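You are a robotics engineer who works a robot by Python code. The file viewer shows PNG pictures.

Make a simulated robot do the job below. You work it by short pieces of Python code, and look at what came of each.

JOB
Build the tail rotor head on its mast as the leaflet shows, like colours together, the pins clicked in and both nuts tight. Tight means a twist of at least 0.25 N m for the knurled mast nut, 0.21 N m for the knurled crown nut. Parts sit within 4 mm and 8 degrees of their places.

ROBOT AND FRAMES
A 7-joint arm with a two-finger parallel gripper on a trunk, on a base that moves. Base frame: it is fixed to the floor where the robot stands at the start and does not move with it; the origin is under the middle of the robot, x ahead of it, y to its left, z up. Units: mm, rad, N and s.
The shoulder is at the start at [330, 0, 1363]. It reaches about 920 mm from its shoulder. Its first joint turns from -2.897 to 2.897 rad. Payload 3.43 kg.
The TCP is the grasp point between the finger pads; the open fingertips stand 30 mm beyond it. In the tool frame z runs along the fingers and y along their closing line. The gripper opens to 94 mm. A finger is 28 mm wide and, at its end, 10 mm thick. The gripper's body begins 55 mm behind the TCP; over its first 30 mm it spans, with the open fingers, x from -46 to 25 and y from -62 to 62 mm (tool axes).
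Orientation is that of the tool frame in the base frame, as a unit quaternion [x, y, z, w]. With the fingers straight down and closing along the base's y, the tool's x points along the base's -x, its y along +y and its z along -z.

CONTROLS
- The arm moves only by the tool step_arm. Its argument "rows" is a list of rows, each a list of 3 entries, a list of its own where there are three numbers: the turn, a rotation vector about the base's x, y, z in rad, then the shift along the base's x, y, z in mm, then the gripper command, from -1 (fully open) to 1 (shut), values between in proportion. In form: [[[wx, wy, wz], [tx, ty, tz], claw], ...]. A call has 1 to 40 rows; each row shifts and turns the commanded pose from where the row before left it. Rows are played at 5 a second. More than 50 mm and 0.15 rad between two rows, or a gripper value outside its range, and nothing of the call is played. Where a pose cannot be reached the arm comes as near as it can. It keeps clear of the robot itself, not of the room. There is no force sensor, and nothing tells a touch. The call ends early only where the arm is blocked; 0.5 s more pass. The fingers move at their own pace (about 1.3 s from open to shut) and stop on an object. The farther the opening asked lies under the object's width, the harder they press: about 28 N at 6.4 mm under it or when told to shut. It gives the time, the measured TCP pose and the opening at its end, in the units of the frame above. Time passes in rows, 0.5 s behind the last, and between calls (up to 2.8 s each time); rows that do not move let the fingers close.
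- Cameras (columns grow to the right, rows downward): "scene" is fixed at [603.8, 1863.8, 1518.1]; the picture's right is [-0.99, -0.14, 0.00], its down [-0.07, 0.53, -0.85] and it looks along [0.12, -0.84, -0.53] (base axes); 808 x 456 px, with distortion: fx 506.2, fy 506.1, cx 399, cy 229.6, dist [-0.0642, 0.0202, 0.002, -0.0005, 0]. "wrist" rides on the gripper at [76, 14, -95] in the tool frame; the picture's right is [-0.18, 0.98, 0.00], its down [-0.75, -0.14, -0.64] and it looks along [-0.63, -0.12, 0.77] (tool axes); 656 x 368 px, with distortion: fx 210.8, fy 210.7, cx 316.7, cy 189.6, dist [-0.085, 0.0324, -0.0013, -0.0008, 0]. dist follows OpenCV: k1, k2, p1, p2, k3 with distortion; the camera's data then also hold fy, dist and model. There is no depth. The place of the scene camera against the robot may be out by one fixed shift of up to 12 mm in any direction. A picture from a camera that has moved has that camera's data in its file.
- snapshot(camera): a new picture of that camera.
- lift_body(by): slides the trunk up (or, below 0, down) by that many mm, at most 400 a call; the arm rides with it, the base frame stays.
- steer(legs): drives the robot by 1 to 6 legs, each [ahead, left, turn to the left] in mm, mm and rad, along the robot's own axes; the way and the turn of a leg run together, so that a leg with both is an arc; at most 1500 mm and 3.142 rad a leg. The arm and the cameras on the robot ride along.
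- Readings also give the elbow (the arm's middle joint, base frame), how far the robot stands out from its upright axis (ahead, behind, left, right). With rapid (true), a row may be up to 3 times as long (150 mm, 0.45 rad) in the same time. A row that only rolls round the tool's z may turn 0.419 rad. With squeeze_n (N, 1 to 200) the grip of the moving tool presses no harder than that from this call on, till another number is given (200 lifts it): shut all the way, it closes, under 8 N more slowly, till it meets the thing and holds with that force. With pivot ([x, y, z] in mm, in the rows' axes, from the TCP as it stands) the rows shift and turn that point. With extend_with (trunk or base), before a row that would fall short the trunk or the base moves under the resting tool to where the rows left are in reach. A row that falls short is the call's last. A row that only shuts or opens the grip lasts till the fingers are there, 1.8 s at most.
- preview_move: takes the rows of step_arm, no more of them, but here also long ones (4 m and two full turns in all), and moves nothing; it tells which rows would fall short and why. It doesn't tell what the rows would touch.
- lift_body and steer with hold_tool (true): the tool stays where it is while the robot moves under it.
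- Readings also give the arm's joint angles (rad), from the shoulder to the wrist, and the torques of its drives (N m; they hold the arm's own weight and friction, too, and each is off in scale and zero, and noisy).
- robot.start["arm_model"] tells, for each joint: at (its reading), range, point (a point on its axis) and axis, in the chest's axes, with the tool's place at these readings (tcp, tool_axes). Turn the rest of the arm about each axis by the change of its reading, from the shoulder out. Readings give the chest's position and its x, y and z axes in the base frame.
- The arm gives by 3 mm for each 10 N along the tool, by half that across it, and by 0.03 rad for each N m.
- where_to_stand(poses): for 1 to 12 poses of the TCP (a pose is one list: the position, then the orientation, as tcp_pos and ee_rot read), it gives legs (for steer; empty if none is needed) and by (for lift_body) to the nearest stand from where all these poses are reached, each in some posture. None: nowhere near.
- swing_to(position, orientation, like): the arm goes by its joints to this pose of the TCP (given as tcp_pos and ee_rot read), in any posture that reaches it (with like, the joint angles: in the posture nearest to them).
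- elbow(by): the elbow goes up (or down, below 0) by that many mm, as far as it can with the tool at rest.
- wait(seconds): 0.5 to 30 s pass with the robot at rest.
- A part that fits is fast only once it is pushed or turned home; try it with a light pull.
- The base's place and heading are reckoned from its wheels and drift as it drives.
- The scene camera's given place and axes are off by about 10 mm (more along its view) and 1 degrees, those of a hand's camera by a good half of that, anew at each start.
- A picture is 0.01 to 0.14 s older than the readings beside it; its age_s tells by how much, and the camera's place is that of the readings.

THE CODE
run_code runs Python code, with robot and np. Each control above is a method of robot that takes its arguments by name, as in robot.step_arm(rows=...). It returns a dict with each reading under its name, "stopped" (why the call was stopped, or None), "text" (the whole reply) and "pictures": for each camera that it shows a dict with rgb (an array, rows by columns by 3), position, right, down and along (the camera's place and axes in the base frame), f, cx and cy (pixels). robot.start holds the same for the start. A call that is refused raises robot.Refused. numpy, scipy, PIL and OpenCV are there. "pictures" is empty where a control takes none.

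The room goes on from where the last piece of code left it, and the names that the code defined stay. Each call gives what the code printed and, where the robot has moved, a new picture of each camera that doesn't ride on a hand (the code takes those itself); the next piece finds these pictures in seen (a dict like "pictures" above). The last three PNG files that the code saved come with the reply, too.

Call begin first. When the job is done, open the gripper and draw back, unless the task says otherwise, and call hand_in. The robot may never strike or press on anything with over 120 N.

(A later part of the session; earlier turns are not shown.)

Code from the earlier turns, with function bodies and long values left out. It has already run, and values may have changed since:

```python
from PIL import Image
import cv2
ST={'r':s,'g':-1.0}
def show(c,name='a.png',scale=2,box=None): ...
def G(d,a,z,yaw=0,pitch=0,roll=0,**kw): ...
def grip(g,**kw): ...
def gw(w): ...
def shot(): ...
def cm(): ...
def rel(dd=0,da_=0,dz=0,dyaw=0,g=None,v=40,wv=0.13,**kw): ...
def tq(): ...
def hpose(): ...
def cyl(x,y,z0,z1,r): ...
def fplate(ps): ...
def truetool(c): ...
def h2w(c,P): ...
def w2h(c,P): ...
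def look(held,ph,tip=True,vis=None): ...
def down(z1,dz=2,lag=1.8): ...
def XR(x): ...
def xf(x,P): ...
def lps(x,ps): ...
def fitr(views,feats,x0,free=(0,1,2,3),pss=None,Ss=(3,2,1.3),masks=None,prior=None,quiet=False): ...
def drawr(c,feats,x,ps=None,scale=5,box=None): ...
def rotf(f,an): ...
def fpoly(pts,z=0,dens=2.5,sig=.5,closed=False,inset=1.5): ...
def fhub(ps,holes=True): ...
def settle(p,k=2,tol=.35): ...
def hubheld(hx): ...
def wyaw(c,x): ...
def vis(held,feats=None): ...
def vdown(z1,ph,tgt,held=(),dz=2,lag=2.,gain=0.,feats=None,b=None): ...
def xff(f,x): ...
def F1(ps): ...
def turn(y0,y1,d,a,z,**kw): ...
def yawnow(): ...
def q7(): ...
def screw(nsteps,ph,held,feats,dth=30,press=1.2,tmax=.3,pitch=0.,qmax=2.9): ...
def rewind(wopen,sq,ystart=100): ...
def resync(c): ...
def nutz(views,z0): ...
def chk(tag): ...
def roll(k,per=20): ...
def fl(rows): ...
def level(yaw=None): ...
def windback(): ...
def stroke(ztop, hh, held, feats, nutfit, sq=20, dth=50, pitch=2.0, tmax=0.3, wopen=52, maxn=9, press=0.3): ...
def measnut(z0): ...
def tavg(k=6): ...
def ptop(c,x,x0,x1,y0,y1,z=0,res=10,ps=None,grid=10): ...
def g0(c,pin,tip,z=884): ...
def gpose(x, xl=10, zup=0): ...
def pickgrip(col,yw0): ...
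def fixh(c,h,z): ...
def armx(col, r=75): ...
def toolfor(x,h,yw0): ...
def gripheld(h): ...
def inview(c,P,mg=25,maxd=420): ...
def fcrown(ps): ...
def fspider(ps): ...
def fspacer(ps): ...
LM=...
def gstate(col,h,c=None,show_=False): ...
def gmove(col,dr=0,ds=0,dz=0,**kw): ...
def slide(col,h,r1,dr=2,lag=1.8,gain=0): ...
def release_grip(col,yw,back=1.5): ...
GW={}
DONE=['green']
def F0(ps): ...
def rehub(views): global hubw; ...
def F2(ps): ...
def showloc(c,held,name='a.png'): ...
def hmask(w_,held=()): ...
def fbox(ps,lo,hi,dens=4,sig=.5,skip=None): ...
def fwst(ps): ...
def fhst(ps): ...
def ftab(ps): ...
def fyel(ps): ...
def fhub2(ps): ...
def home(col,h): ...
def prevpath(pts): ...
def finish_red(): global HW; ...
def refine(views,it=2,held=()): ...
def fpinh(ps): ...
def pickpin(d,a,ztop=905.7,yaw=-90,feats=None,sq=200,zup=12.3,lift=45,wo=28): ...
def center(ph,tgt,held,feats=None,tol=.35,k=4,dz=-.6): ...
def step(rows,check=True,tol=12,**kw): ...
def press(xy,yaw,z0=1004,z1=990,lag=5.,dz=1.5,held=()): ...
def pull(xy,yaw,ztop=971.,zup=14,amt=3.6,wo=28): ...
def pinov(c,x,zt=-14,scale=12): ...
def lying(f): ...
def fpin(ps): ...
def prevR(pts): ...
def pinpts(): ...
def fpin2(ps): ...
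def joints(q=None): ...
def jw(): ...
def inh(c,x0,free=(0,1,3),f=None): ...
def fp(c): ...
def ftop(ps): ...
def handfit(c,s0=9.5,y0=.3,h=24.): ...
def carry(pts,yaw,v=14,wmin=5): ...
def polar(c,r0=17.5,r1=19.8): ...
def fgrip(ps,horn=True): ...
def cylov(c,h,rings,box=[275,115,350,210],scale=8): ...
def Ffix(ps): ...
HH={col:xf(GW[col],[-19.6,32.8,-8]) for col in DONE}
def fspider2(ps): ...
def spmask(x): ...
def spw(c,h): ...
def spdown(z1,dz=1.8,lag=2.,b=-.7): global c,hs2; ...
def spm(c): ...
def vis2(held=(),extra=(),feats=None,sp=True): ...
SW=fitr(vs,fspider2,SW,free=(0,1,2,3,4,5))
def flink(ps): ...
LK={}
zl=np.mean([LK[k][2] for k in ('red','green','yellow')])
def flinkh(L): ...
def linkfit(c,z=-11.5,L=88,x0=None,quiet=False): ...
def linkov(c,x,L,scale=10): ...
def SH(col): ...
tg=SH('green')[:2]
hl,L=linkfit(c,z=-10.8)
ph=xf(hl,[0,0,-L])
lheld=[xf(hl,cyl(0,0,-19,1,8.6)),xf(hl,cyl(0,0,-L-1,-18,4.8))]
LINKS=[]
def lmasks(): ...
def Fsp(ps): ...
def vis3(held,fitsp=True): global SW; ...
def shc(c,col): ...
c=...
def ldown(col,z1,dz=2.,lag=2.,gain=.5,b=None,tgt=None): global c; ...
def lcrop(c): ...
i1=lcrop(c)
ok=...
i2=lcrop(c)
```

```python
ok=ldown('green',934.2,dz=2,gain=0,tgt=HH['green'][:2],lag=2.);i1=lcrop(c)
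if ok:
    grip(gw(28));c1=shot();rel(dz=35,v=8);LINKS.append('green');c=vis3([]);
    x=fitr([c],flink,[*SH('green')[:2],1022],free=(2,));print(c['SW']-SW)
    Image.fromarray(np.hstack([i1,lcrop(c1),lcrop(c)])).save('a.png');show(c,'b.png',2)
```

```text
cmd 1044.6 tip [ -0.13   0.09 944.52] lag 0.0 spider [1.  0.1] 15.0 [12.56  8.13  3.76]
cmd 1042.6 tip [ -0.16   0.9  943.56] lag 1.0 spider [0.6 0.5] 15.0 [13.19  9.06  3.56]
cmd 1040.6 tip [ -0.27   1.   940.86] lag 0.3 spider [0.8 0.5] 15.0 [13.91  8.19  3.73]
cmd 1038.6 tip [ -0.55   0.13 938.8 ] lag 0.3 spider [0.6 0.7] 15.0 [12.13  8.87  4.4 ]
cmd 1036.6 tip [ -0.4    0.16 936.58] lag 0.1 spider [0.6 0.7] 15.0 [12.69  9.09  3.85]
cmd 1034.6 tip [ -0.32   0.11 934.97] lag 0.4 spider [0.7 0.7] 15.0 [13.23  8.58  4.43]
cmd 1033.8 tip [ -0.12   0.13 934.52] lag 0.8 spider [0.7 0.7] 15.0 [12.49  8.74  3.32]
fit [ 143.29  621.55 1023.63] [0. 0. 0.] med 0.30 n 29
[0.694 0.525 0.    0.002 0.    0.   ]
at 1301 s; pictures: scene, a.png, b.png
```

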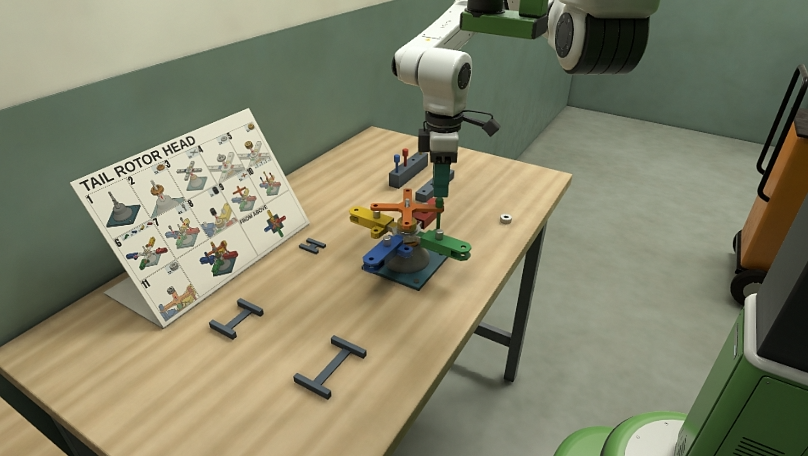

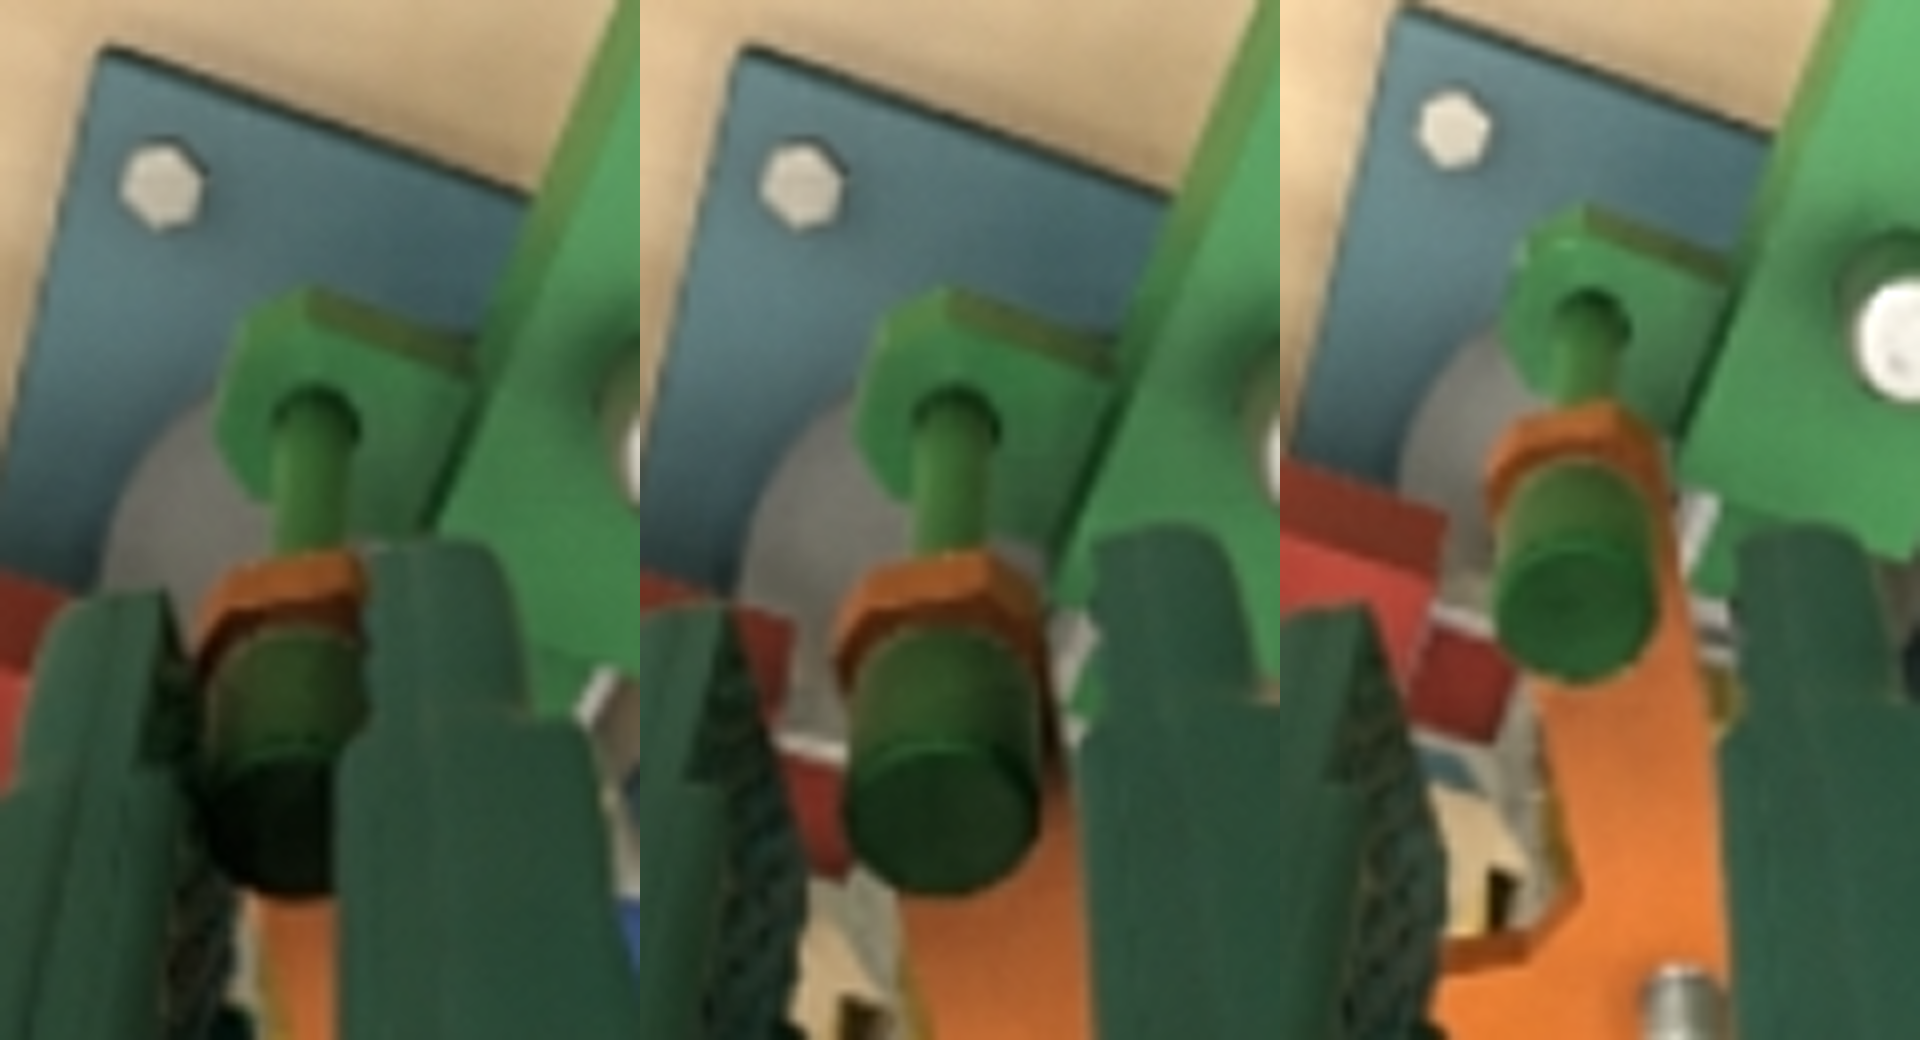

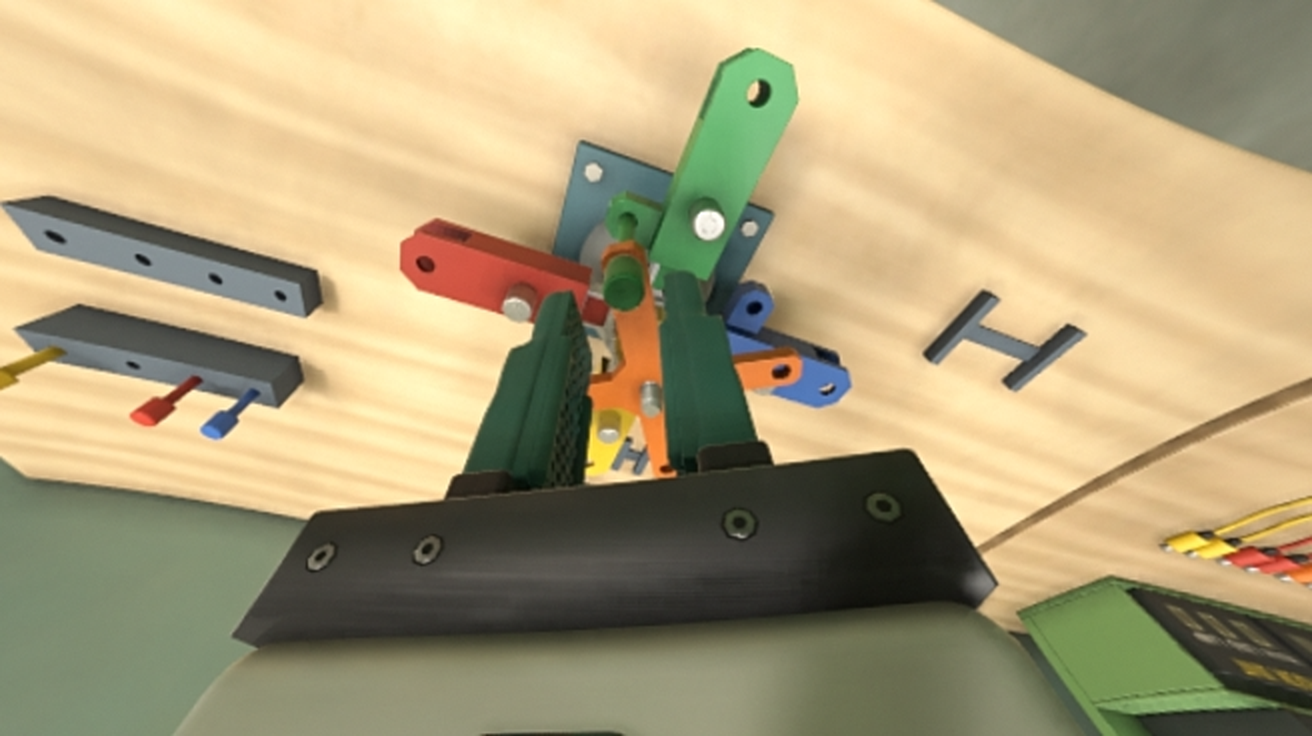

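```python
def getlink(col):
    global hl,L,ph,lheld
    rel(dz=max(0,1085-cm()[2]),v=20);G(290,540,1085,-70,v=35,wv=.145,g=gw(30));G(*LK[col][:2],1020,-90,v=35)
    c0,cg,c2=pickpin(LK[col][0],LK[col][1],ztop=zl,feats=flink,sq=20,zup=12.3,lift=66)
    carry([(365,LK[col][1]+25,1040,-90),(345,445,1060,-80)],0)
    c=shot();hl,L=linkfit(c,z=-11.3)
    # keep the known length, and let the height in the hand follow from it
    z=-11.3-(L-88.5)*-.0;ph=xf(hl,[0,0,-L]);print('tip',ph.round(2))
    lheld=[xf(hl,cyl(0,0,-19,1,8.6)),xf(hl,cyl(0,0,-L-1,-18,4.8))]
    return c,cg
c,cg=getlink('blue');Image.fromarray(np.hstack([linkov(cg,hl,L),linkov(c,hl,L)])).save('a.png')
```

```text
fit [399.72 363.64 951.23] [0. 0. 0.] med 0.23 n 28
fit [  2.48  -1.19 -12.3 ] [0. 0. 0.] med 0.23 n 31
fit [ -0.03   0.02 -12.3 ] [0. 0. 0.] med 0.36 n 35
w 15.2 z -11.474297420596372 [ 1.55 21.46 10.92  1.53  1.18  0.14  0.06]
[ 0.68 20.35 11.09  2.19  1.25  0.29 -0.04] [ 2.216 -0.933 -1.2  ]
15.1
[ 365.  386. 1040.  -90.] 15.1
[ 345  445 1060  -80] 15.1
fit [ -0.47   0.49 -11.3 ] [ 0.   -0.22  0.  ] med 0.10 n 45
L [np.float64(88.0)]
tip [ -0.47   0.15 -99.3 ]
at 1317 s; pictures: scene, a.png
```

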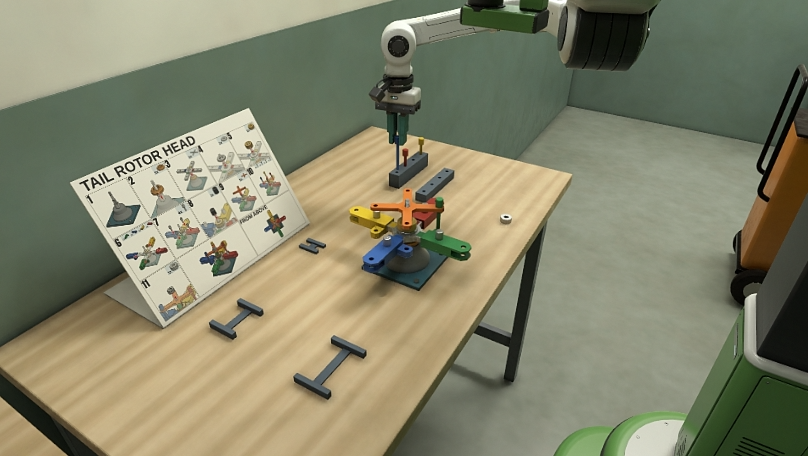

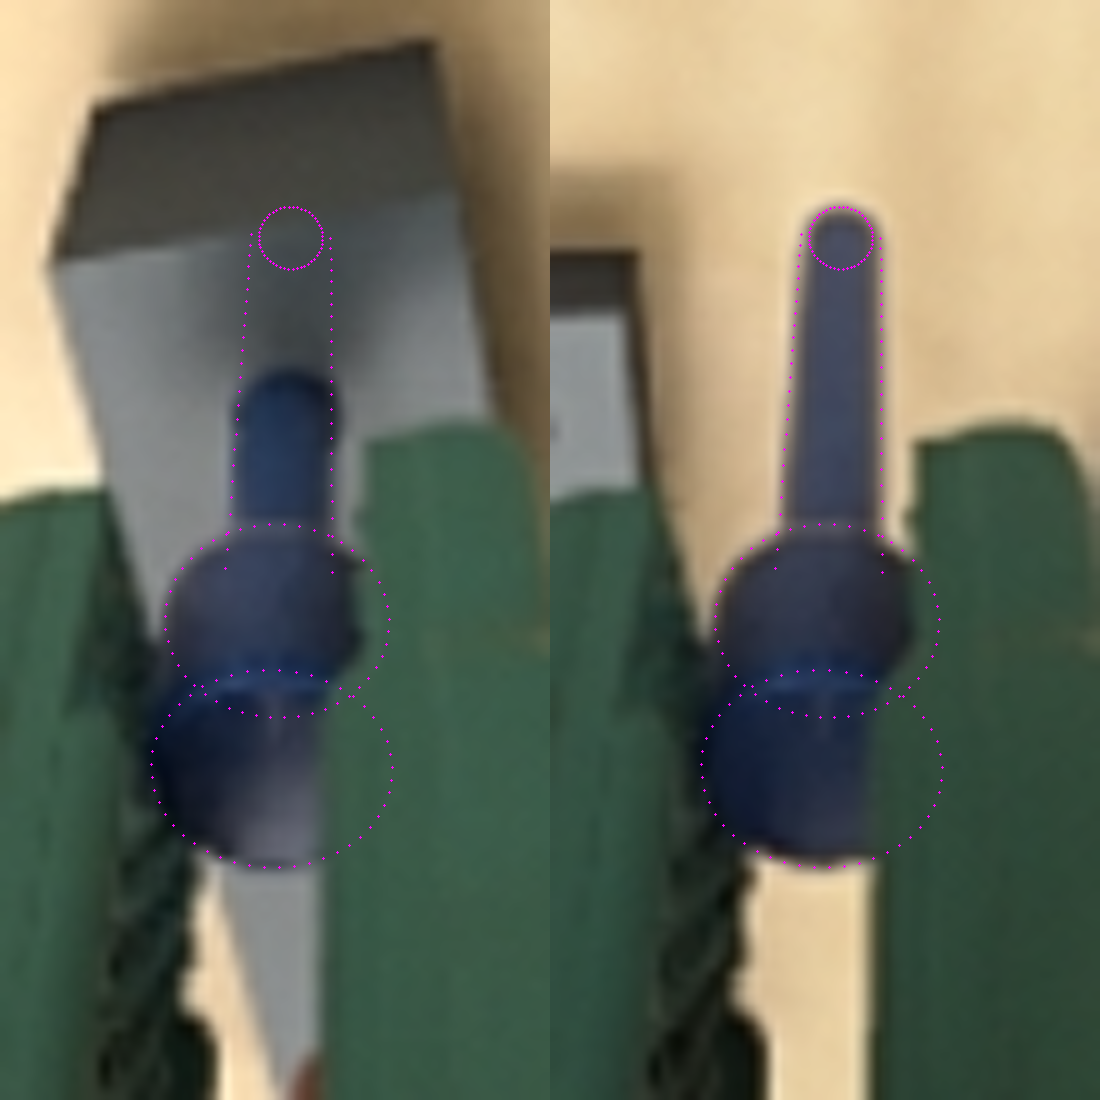

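```python
SW[2]=1004.2;LM['spider']=(fspider2,SW)
def lcenter(col):
    global c
    for i in range(4):
        c=vis3(lheld);P=h2w(c,ph);er=shc(c,col)[:2]-P[:2];print(er.round(2),P.round(1),(c['SW']-SW).round(3),c['dl'].round(1))
        if np.abs(er).max()<.4: break
        if i<3: rel(*(er*(.9 if i==0 else .6)),-.5)
tg=SH('blue')[:2]
carry([(320,560,1130,-70),(290,730,1130,-60.2),(*tg,1130,-60.2),(*tg,1112,-60.2)],0)
lcenter('blue');i0=lcrop(c)
ok=ldown('blue',1005.5,dz=2.2,gain=.4);i1=lcrop(c)
if ok: ok=ldown('blue',992,dz=2.2,gain=.3)
i2=lcrop(c);Image.fromarray(np.hstack([i0,i1,i2])).save('a.png')
```

```text
[ 320  560 1130  -70] 15.1
[ 290.  730. 1130.  -60.] 15.1
[ 168.  709. 1130.  -60.] 15.1
[ 168.  709. 1112.  -60.] 15.1
[-2.04  0.01] [ 169.6  709.2 1012.2] [0.066 0.232 0.    0.001 0.    0.   ] [ 0.9 -0.7 -1.8  1.2  0.   0.4]
[-0.02 -0.25] [ 167.3  709.  1011.5] [0.172 0.005 0.    0.008 0.    0.   ] [-0.1 -0.5 -1.3  1.2  0.1  2.2]
cmd 1109.3 tip [   0.04   -0.56 1009.06] lag 0.0 spider [-0.   0.6] 15.1 [13.05  9.88  2.08]
cmd 1107.1 tip [  -0.7    -0.87 1006.73] lag -0.1 spider [-0.1  0.7] 15.1 [13.17 10.26  3.19]
cmd 1105.9 tip [  -0.31   -0.34 1005.67] lag 0.0 spider [0.3 1.6] 15.1 [13.41  9.91  1.91]
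cmd 1103.7 tip [   0.09   -0.79 1003.14] lag -0.3 spider [0.2 2. ] 15.1 [12.47  8.9   1.81]
cmd 1101.5 tip [  -0.57    0.49 1001.7 ] lag 0.5 spider [-0.   1.3] 15.1 [13.96 10.33  3.24]
cmd 1099.3 tip [ -0.11   0.14 998.44] lag -0.6 spider [-0.1  1.7] 15.1 [13.47  9.82  2.41]
cmd 1097.1 tip [  0.13   0.57 996.94] lag 0.1 spider [-0.1  1.3] 15.1 [13.4   9.81  3.02]
cmd 1094.9 tip [  0.4   -0.83 994.67] lag 0.1 spider [-0.3  1.3] 15.1 [13.39  9.85  2.67]
cmd 1092.7 tip [  0.68   0.4  992.13] lag -0.3 spider [-0.3  1. ] 15.1 [13.68  9.94  2.54]
at 1335 s; pictures: scene, a.png
```

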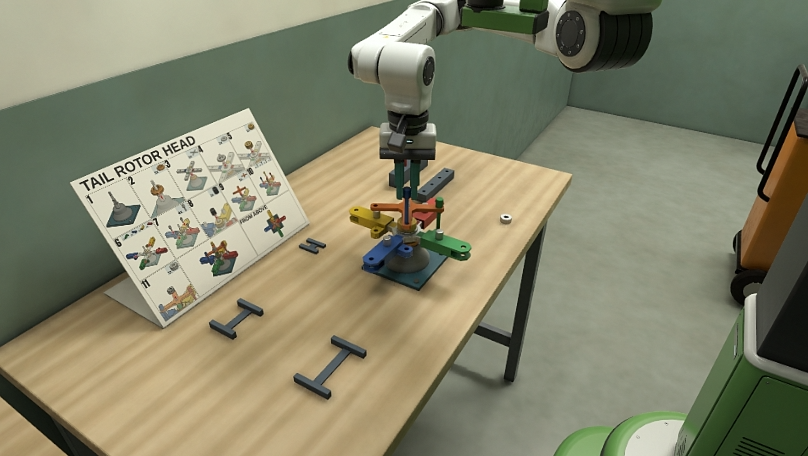

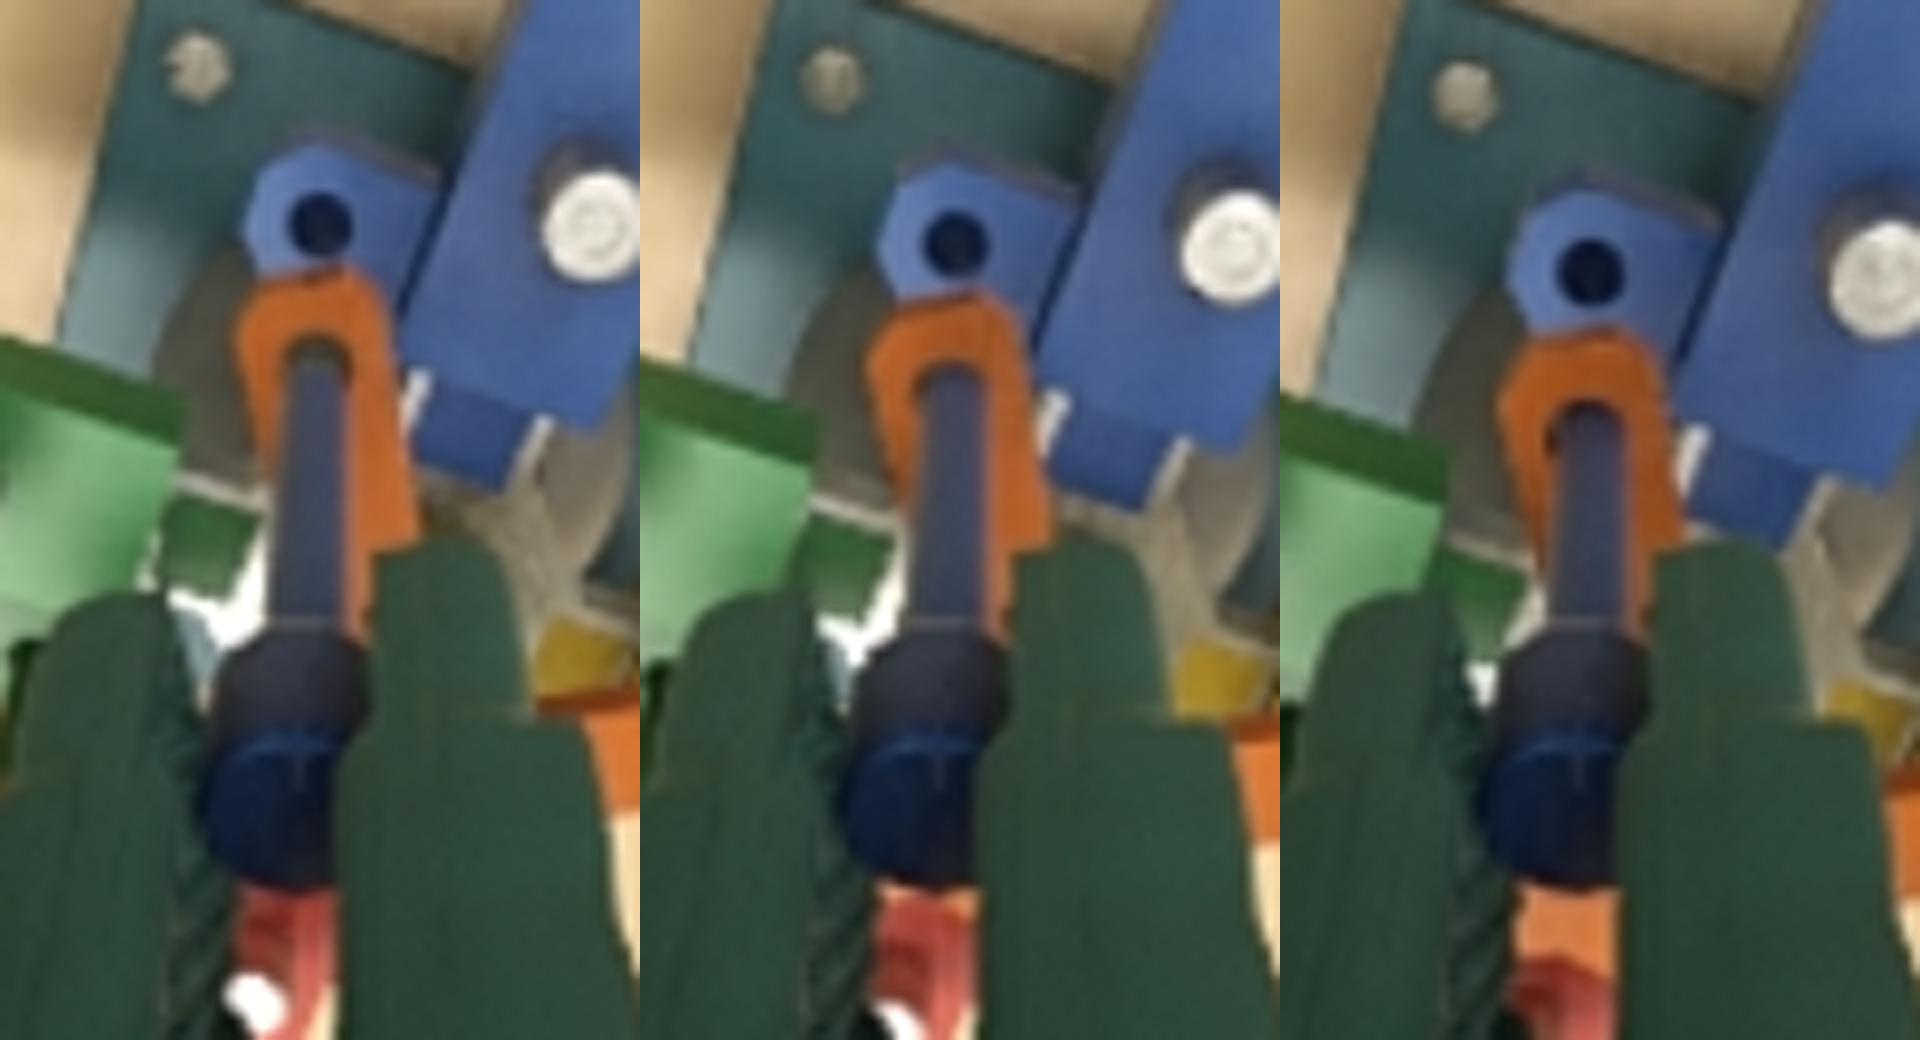

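```python
def lfinish(col):
    global c
    t=HH[col][:2]
    ok=ldown(col,952,dz=5,gain=.4,tgt=t,lag=2.5)
    if ok: ok=ldown(col,946.5,dz=2,gain=.4,tgt=t,lag=2.5)
    i0=lcrop(c)
    if ok: ok=ldown(col,934.8,dz=2,gain=0,tgt=t,lag=2.)
    i1=lcrop(c)
    if ok:
        grip(gw(28));c1=shot();rel(dz=35,v=8);LINKS.append(col);c=vis3([]);x=fitr([c],flink,[*SH(col)[:2],1022],free=(2,));print(c['SW']-SW)
        Image.fromarray(np.hstack([i0,i1,lcrop(c1)])).save('a.png')
    else: Image.fromarray(np.hstack([i0,i1])).save('a.png')
    show(c,'b.png',2);return ok
ok=lfinish('blue')
```

```text
cmd 1087.7 tip [ -0.21   1.91 988.2 ] lag 0.0 spider [0.  1.4] 15.1 [13.08 10.36  3.45]
cmd 1082.7 tip [  0.52   1.04 982.78] lag -0.4 spider [-0.   1.1] 15.1 [13.63  9.86  2.69]
cmd 1077.7 tip [ -0.08   0.46 977.44] lag -0.8 spider [-0.4  1.3] 15.1 [13.64  9.64  2.5 ]
cmd 1072.7 tip [ -0.6    0.12 972.29] lag -0.9 spider [-0.7  0.7] 15.1 [14.73  9.96  3.55]
cmd 1067.7 tip [ -0.2    0.07 967.75] lag -0.4 spider [-0.4  1. ] 15.1 [14.2  10.08  3.09]
cmd 1062.7 tip [ -0.32   0.42 962.58] lag -0.6 spider [-0.3  0.4] 15.1 [13.21 10.27  3.35]
cmd 1057.7 tip [ -0.42   0.09 957.29] lag -0.9 spider [-0.4  0.4] 15.1 [13.36  9.68  3.93]
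cmd 1052.7 tip [ -0.43  -0.13 952.25] lag -1.0 spider [-0.5  0.4] 15.1 [13.6   9.61  3.82]
cmd 1050.7 tip [ -1.21  -0.57 949.94] lag -0.5 spider [-1.3 -0.9] 15.1 [13.58  9.79  3.04]
cmd 1048.7 tip [  0.3    0.18 948.49] lag 0.1 spider [0.  0.6] 15.1 [13.59  9.97  3.01]
cmd 1046.7 tip [  0.77   0.35 946.45] lag 0.0 spider [0.4 0.4] 15.1 [13.26 10.42  3.71]
cmd 1044.7 tip [ -0.16   0.76 944.33] lag -0.1 spider [0.2 0.6] 15.1 [13.36  9.77  3.45]
cmd 1042.7 tip [  0.18   0.19 942.43] lag 0.0 spider [-0.5 -0.5] 15.1 [14.11  9.63  3.55]
cmd 1040.7 tip [  0.29   0.07 939.94] lag -0.5 spider [-0.3 -0.3] 15.1 [13.42 10.05  3.04]
cmd 1038.7 tip [  0.39   0.1  938.38] lag -0.0 spider [-0.1 -0.3] 15.1 [13.03 10.2   3.41]
cmd 1036.7 tip [  0.37   0.1  936.8 ] lag 0.4 spider [-0.2 -0.4] 15.1 [14.03  9.57  3.85]
cmd 1034.7 tip [ -0.12  -0.42 934.67] lag 0.3 spider [-0.3 -0.6] 15.1 [12.76  9.06  3.49]
fit [ 167.52  709.04 1023.57] [0. 0. 0.] med 0.27 n 23
[ 0.172 -0.211  0.     0.014  0.     0.   ]
at 1351 s; pictures: scene, a.png, b.png
```

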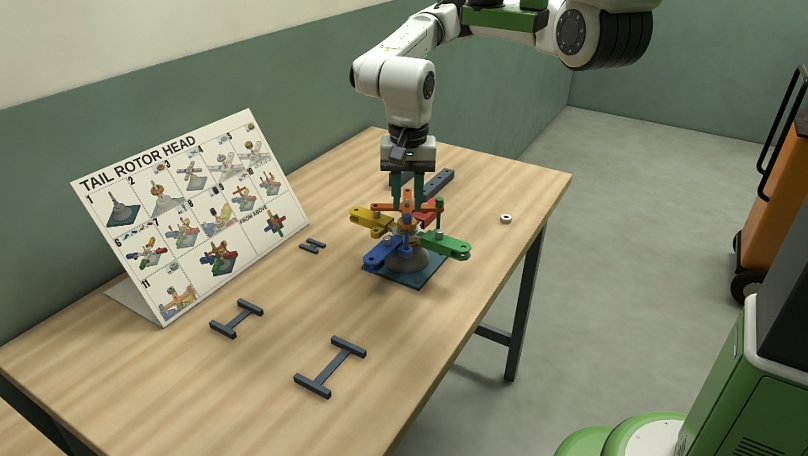

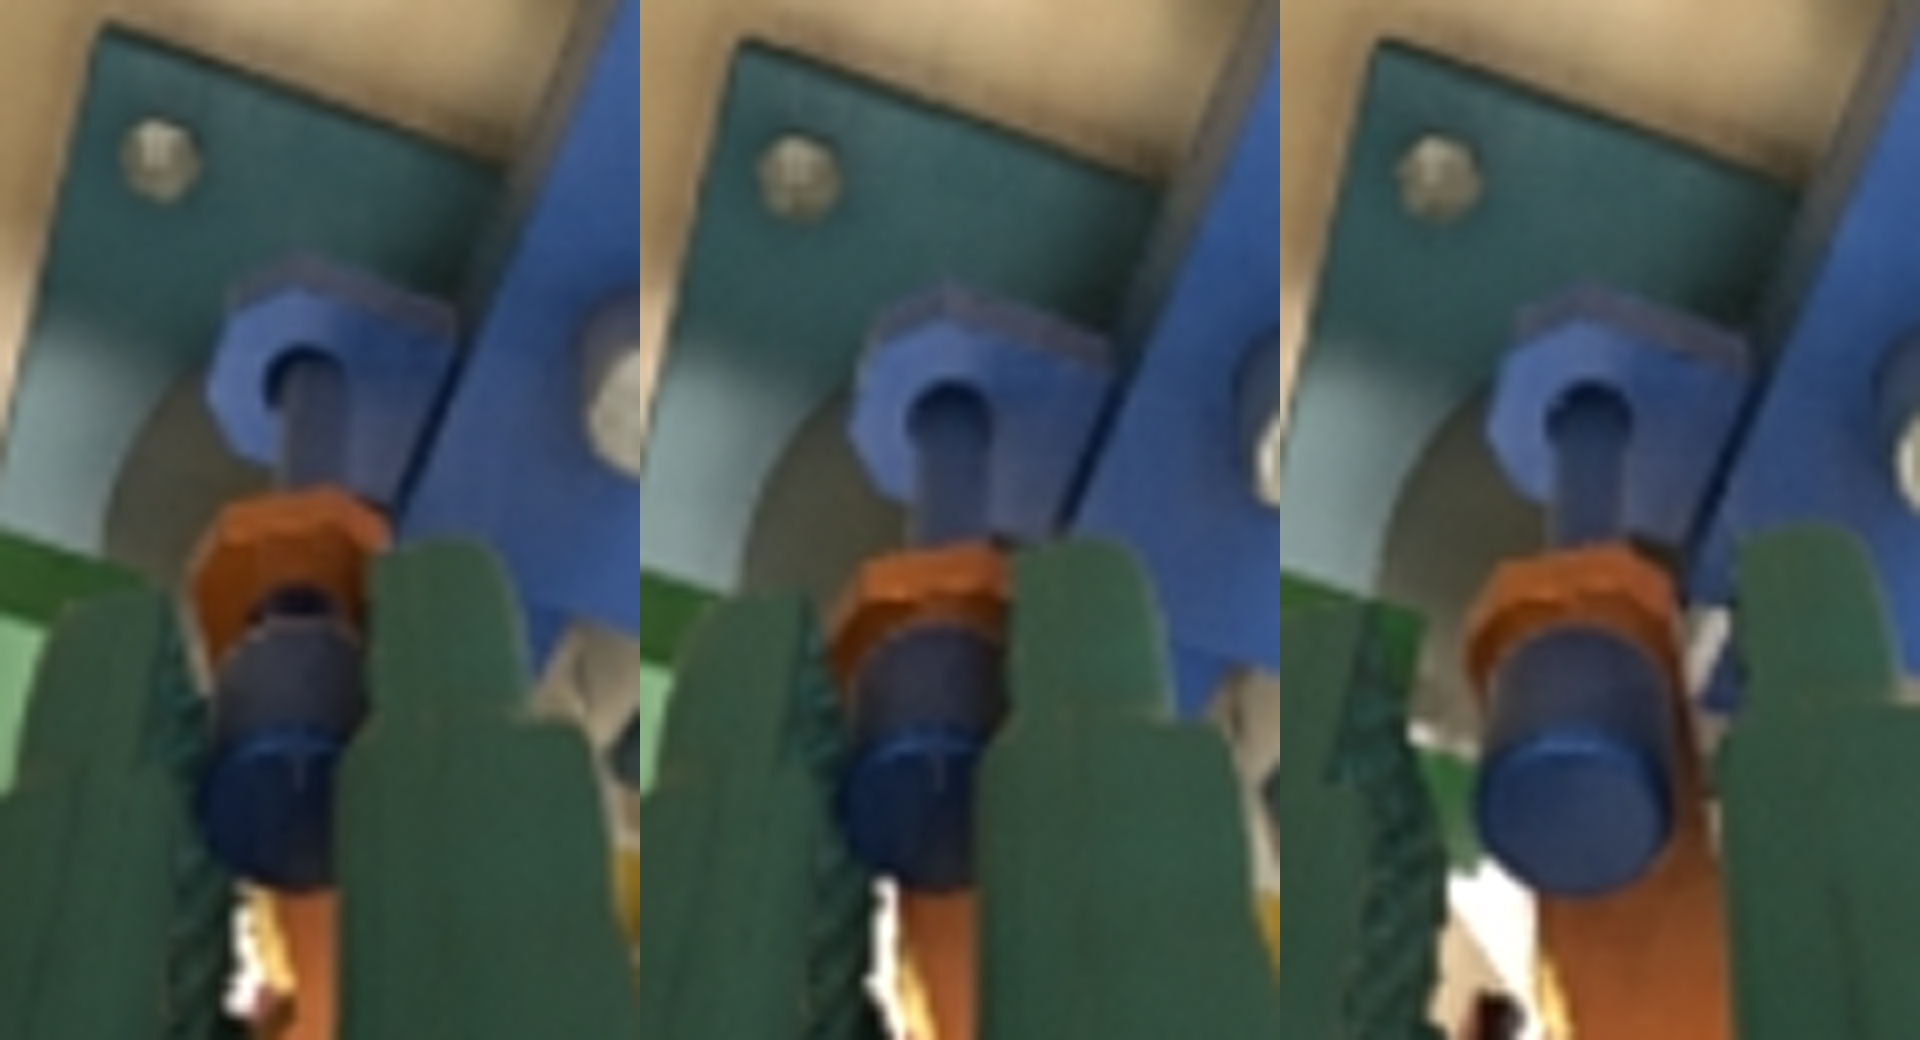

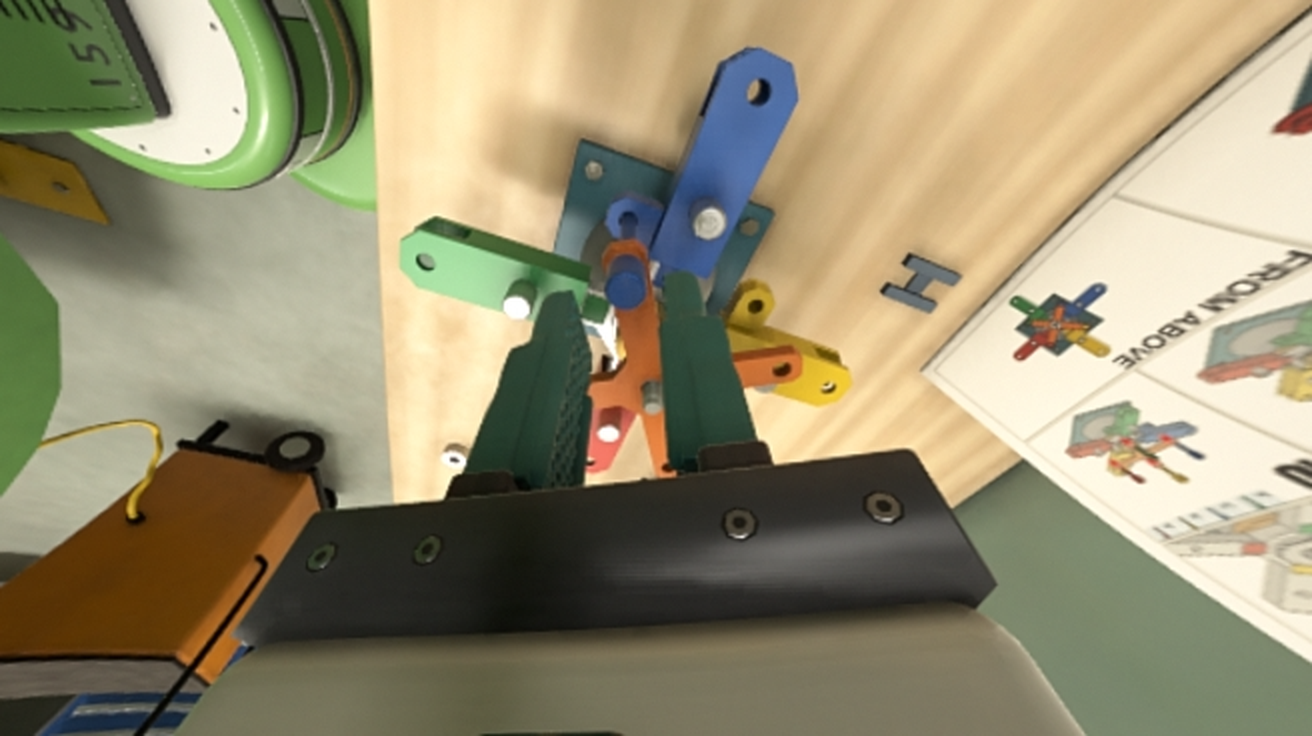

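```python
SW=c['SW'].copy();LM['spider']=(fspider2,SW)
c,cg=getlink('yellow');Image.fromarray(np.hstack([linkov(cg,hl,L),linkov(c,hl,L)])).save('b.png')
assert abs(L-88.3)<2 and np.abs(ph[:2]).max()<2.5
tg=SH('yellow')[:2]
carry([(325,560,1130,-115),(300,670,1130,-150.2),(*tg,1130,-150.2),(*tg,1112,-150.2)],0)
lcenter('yellow');i0=lcrop(c)
ok=ldown('yellow',1005.5,dz=2.2,gain=.4);i1=lcrop(c)
if ok: ok=ldown('yellow',992,dz=2.2,gain=.3)
i2=lcrop(c);Image.fromarray(np.hstack([i0,i1,i2])).save('a.png')
```

```text
fit [399.87 227.35 951.23] [0. 0. 0.] med 0.16 n 30
fit [  2.29  -1.09 -12.3 ] [0. 0. 0.] med 0.36 n 34
fit [ -0.15   0.07 -12.3 ] [0. 0. 0.] med 0.16 n 34
w 15.1 z -10.774297420596326 [ 0.4  23.35  9.43  1.67  1.11  0.12  0.01]
[ 1.31 23.86 10.01  1.    1.32  0.16 -0.01] [ 0.916 -0.923 -0.9  ]
15.1
[ 365.  252. 1040.  -90.] 15.1
[ 345  445 1060  -80] 15.1
fit [ -1.27   0.38 -11.3 ] [ 0.   -0.09  0.  ] med 0.08 n 45
L [np.float64(90.21)]
tip [  -1.27    0.24 -101.51]
[ 325  560 1130 -115] 15.1
[ 300.  670. 1130. -150.] 15.1
[ 255.  685. 1130. -150.] 15.0
[ 255.  685. 1112. -150.] 15.0
[-0.64 -2.46] [ 257.4  687.4 1009.5] [ 1.127  1.188  0.    -0.029  0.     0.   ] [ 0.1 -0.3 -0.1  2.6  0.4  1.8]
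[-1.43  0.72] [ 256.9  684.5 1009. ] [ 0.391  0.51   0.    -0.011  0.     0.   ] [ 1.   1.1  0.2  4.1 -0.2 -0.5]
[-1.33  0.65] [ 257.   684.6 1009. ] [ 0.529  0.579  0.    -0.012  0.     0.   ] [ 1.   1.   0.2  4.3 -0.1 -0.7]
[0.52 0.19] [ 255.8  685.  1008.5] [ 0.929  0.939  0.    -0.02   0.     0.   ] [ 1.2 -0.  -0.4  5.2 -0.1 -0.3]
cmd 1108.3 tip [   0.1     0.69 1006.1 ] lag 0.0 spider [ 0.8 -0.2] 15.0 [14.98 10.67  1.58]
cmd 1107.7 tip [   0.1     0.57 1005.82] lag 0.3 spider [ 1.  -0.2] 15.0 [15.05 10.6   1.1 ]
cmd 1105.5 tip [  -0.32    0.14 1003.55] lag 0.0 spider [ 1.  -0.3] 15.0 [15.61 11.05  2.05]
cmd 1103.3 tip [  -0.21   -0.55 1000.99] lag -0.4 spider [ 0.3 -0. ] 15.0 [14.91 10.52  1.63]
cmd 1101.1 tip [ -0.32  -0.64 998.93] lag -0.2 spider [ 0.9 -0. ] 15.0 [15.03 10.93  1.29]
cmd 1098.9 tip [  0.    -0.49 996.85] lag -0.1 spider [ 1.2 -0.1] 15.0 [14.92 11.27  0.23]
cmd 1096.7 tip [  0.5    0.37 994.47] lag -0.3 spider [ 0.6 -0.1] 15.0 [14.76 11.33  1.23]
cmd 1094.5 tip [  0.72   0.48 993.  ] lag 0.4 spider [ 0.5 -0.2] 15.0 [15.53 10.64  0.5 ]
cmd 1093.5 tip [  0.49  -0.01 991.31] lag -0.2 spider [ 0.6 -0.1] 15.0 [14.82 10.52  1.42]
at 1385 s; pictures: scene, b.png, a.png
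```

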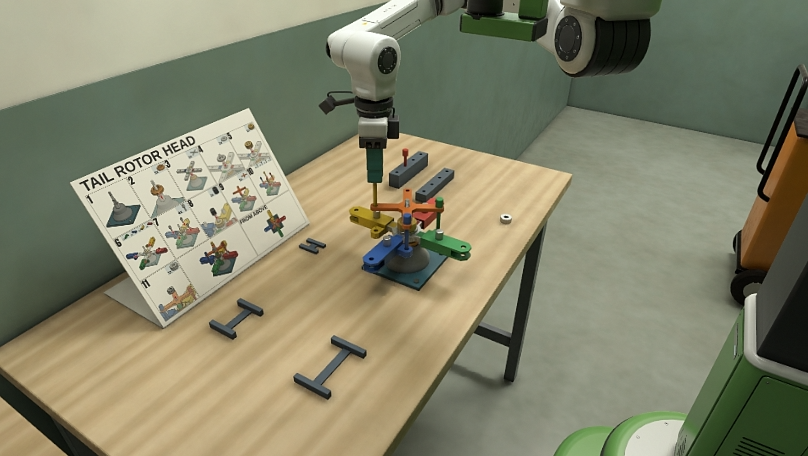

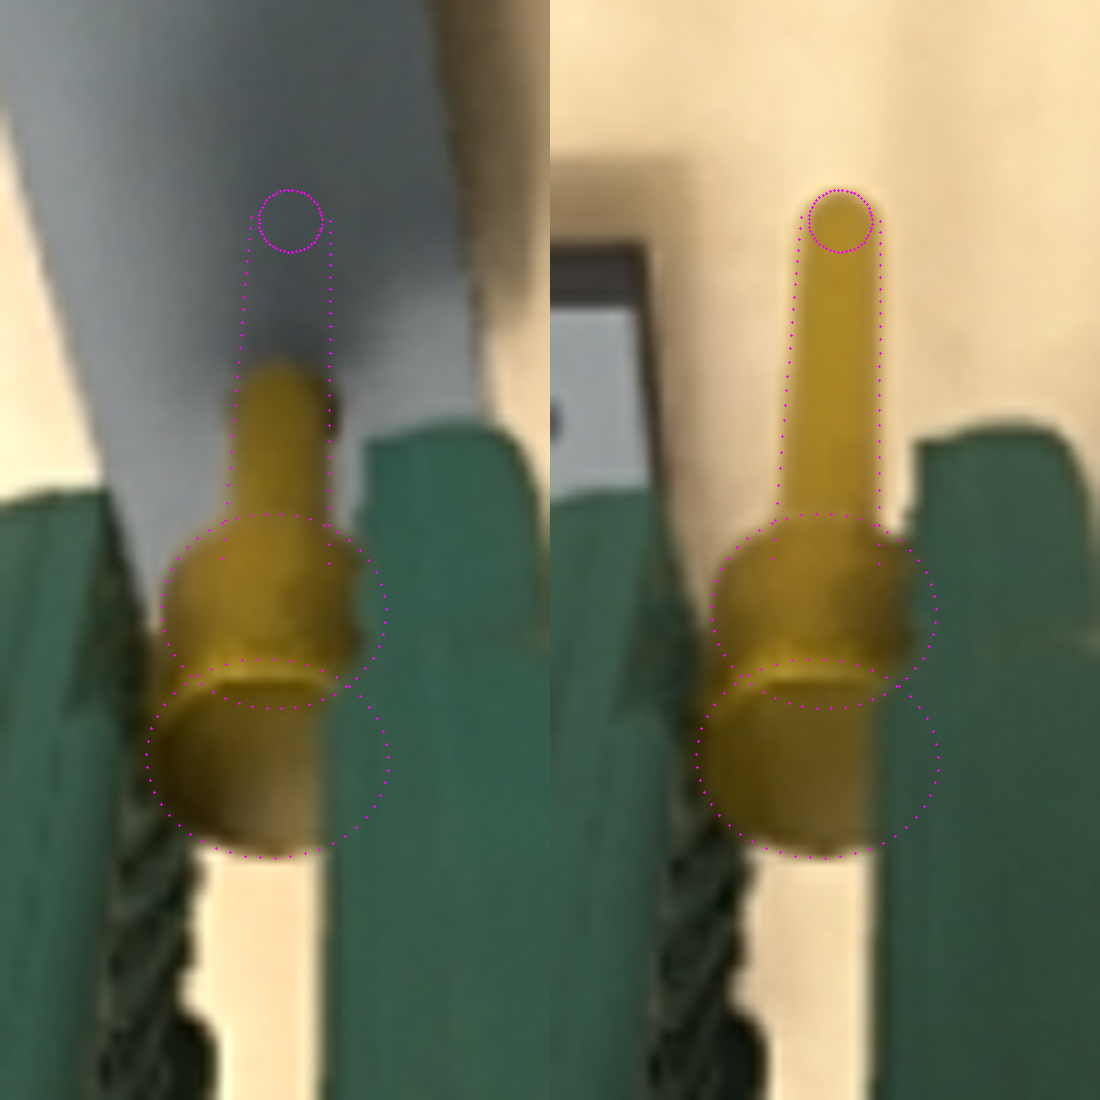

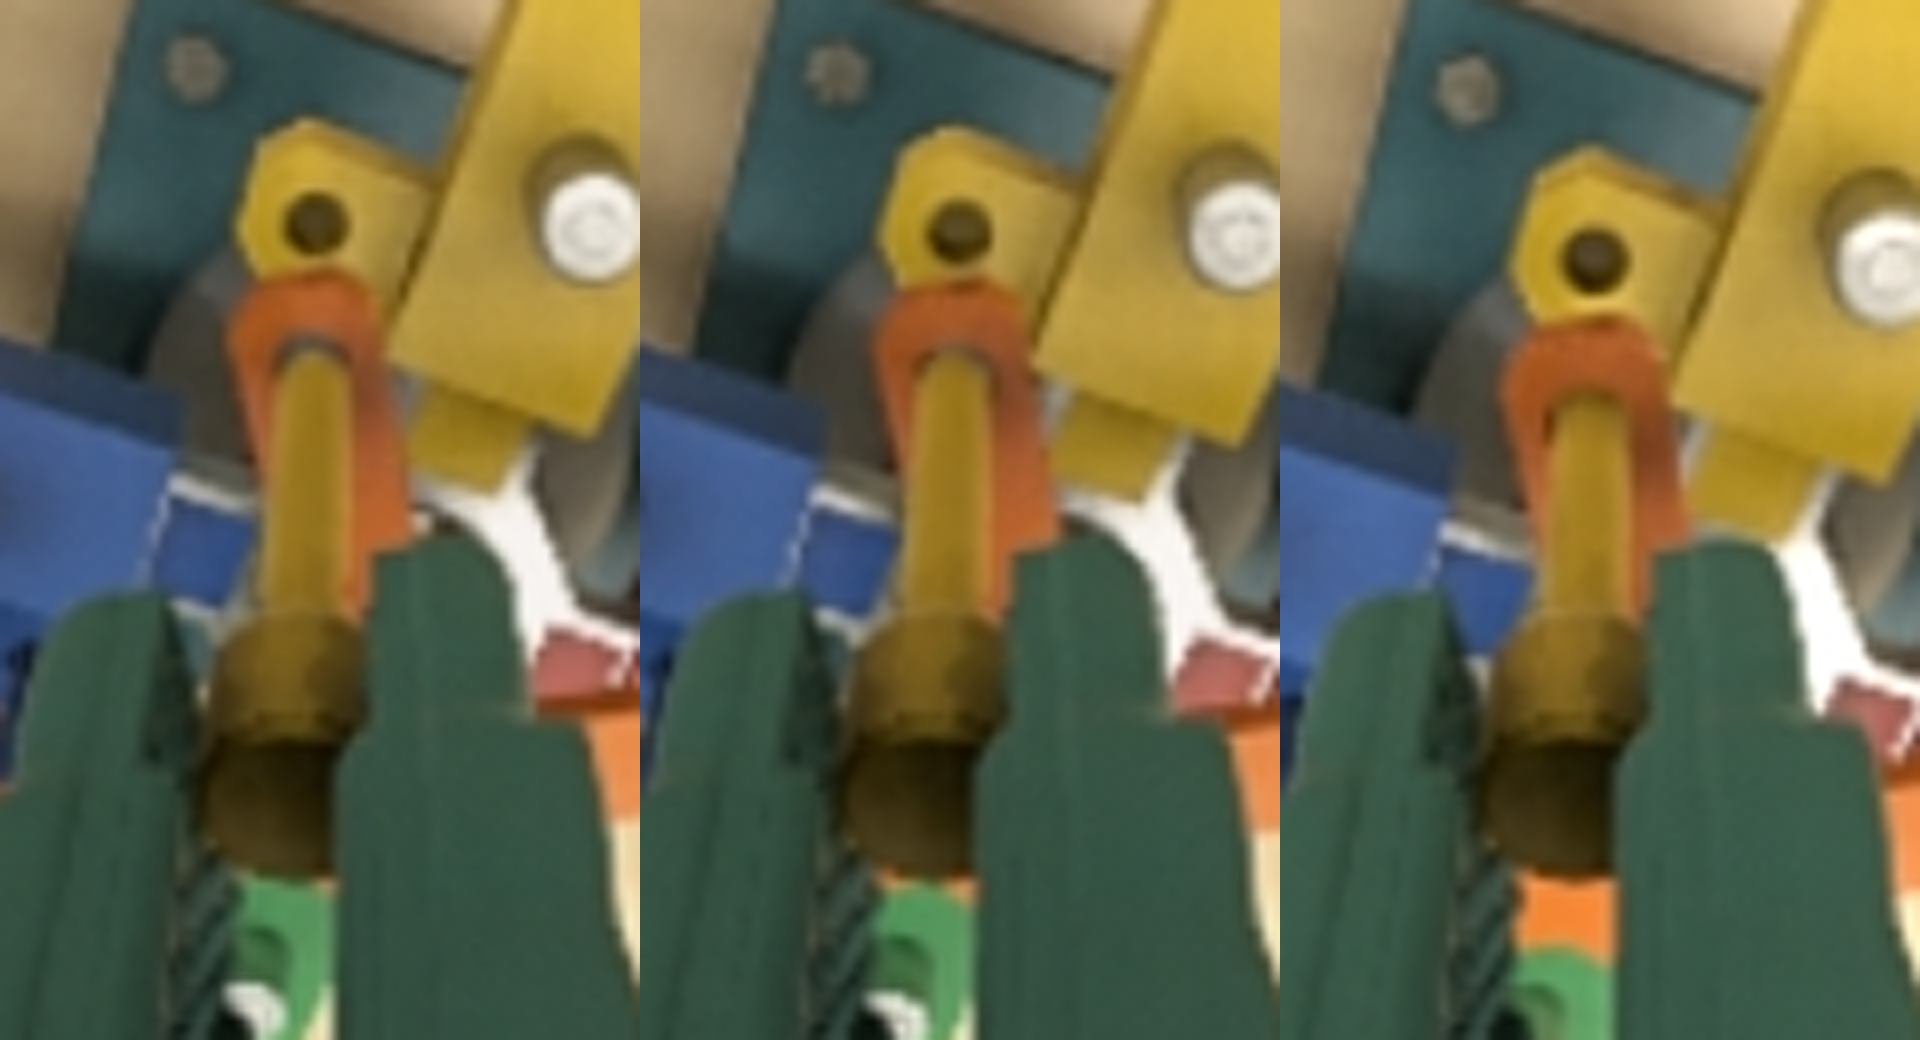

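```python
ph=np.array([-1.6,.24,-99.7]);ok=lfinish('yellow')
```

```text
cmd 1088.5 tip [ -0.08   0.26 988.38] lag 0.0 spider [ 0.3 -0. ] 15.0 [15.98 11.08  1.75]
cmd 1083.5 tip [  0.38  -0.26 983.46] lag 0.1 spider [ 0.5 -0.2] 15.0 [15.56 10.49  1.83]
cmd 1078.5 tip [  0.98  -0.36 978.29] lag -0.1 spider [ 0.9 -0.1] 15.0 [15.17 10.87  1.78]
cmd 1073.5 tip [  0.2    0.03 973.07] lag -0.3 spider [0.7 0. ] 15.0 [14.5  11.1   1.48]
cmd 1068.5 tip [  0.12   0.13 968.21] lag -0.2 spider [0.6 0. ] 15.0 [15.33 10.49  2.18]
cmd 1063.5 tip [  0.59   0.33 963.42] lag 0.0 spider [0.3 0. ] 15.0 [15.65 10.14  1.93]
cmd 1058.5 tip [ -0.21   0.47 958.6 ] lag 0.2 spider [-0.4  0.3] 15.0 [15.34 11.21  2.11]
cmd 1053.5 tip [  0.12  -0.14 953.31] lag -0.1 spider [-0.3  0.1] 15.0 [15.08 10.64  1.89]
cmd 1052.2 tip [  0.28  -0.15 952.74] lag 0.7 spider [-0.6  0.2] 15.0 [14.97 10.18  1.55]
cmd 1051.5 tip [  0.58  -0.08 952.19] lag 0.8 spider [-0.5  0.2] 15.0 [15.62 10.55  2.43]
cmd 1049.5 tip [  0.12  -0.69 949.26] lag 0.0 spider [-0.3 -0.1] 15.0 [15.5  10.89  1.93]
cmd 1047.5 tip [  0.11   0.19 947.18] lag -0.1 spider [-0.  -0.4] 15.0 [15.57 10.16  2.24]
cmd 1046.8 tip [ -0.17  -0.14 946.67] lag 0.1 spider [-0.1 -0.3] 15.0 [15.44 10.48  2.42]
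cmd 1044.8 tip [ -0.06   0.35 944.  ] lag -0.1 spider [-0.4  0.2] 15.0 [15.09 11.31  2.05]
cmd 1042.8 tip [  0.2    0.28 942.31] lag 0.2 spider [-0.3  0.2] 15.0 [15.34 11.71  2.16]
cmd 1040.8 tip [ -0.16   1.18 940.76] lag 0.7 spider [-0.2  0.3] 15.0 [15.18 10.6   1.98]
cmd 1038.8 tip [ -0.31  -0.11 938.26] lag 0.2 spider [-0.4 -0. ] 15.0 [15.45 10.18  1.7 ]
cmd 1036.8 tip [ -0.2   -0.25 936.55] lag 0.4 spider [-0.4  0. ] 15.0 [15.24 10.77  2.53]
cmd 1035.0 tip [ -0.04  -0.19 934.98] lag 0.7 spider [-0.3  0.1] 15.0 [15.78 10.95  2.24]
fit [ 254.75  685.36 1022.51] [0. 0. 0.] med 0.36 n 21
[-0.359  0.319  0.    -0.01   0.     0.   ]
at 1401 s; pictures: scene, a.png, b.png
```

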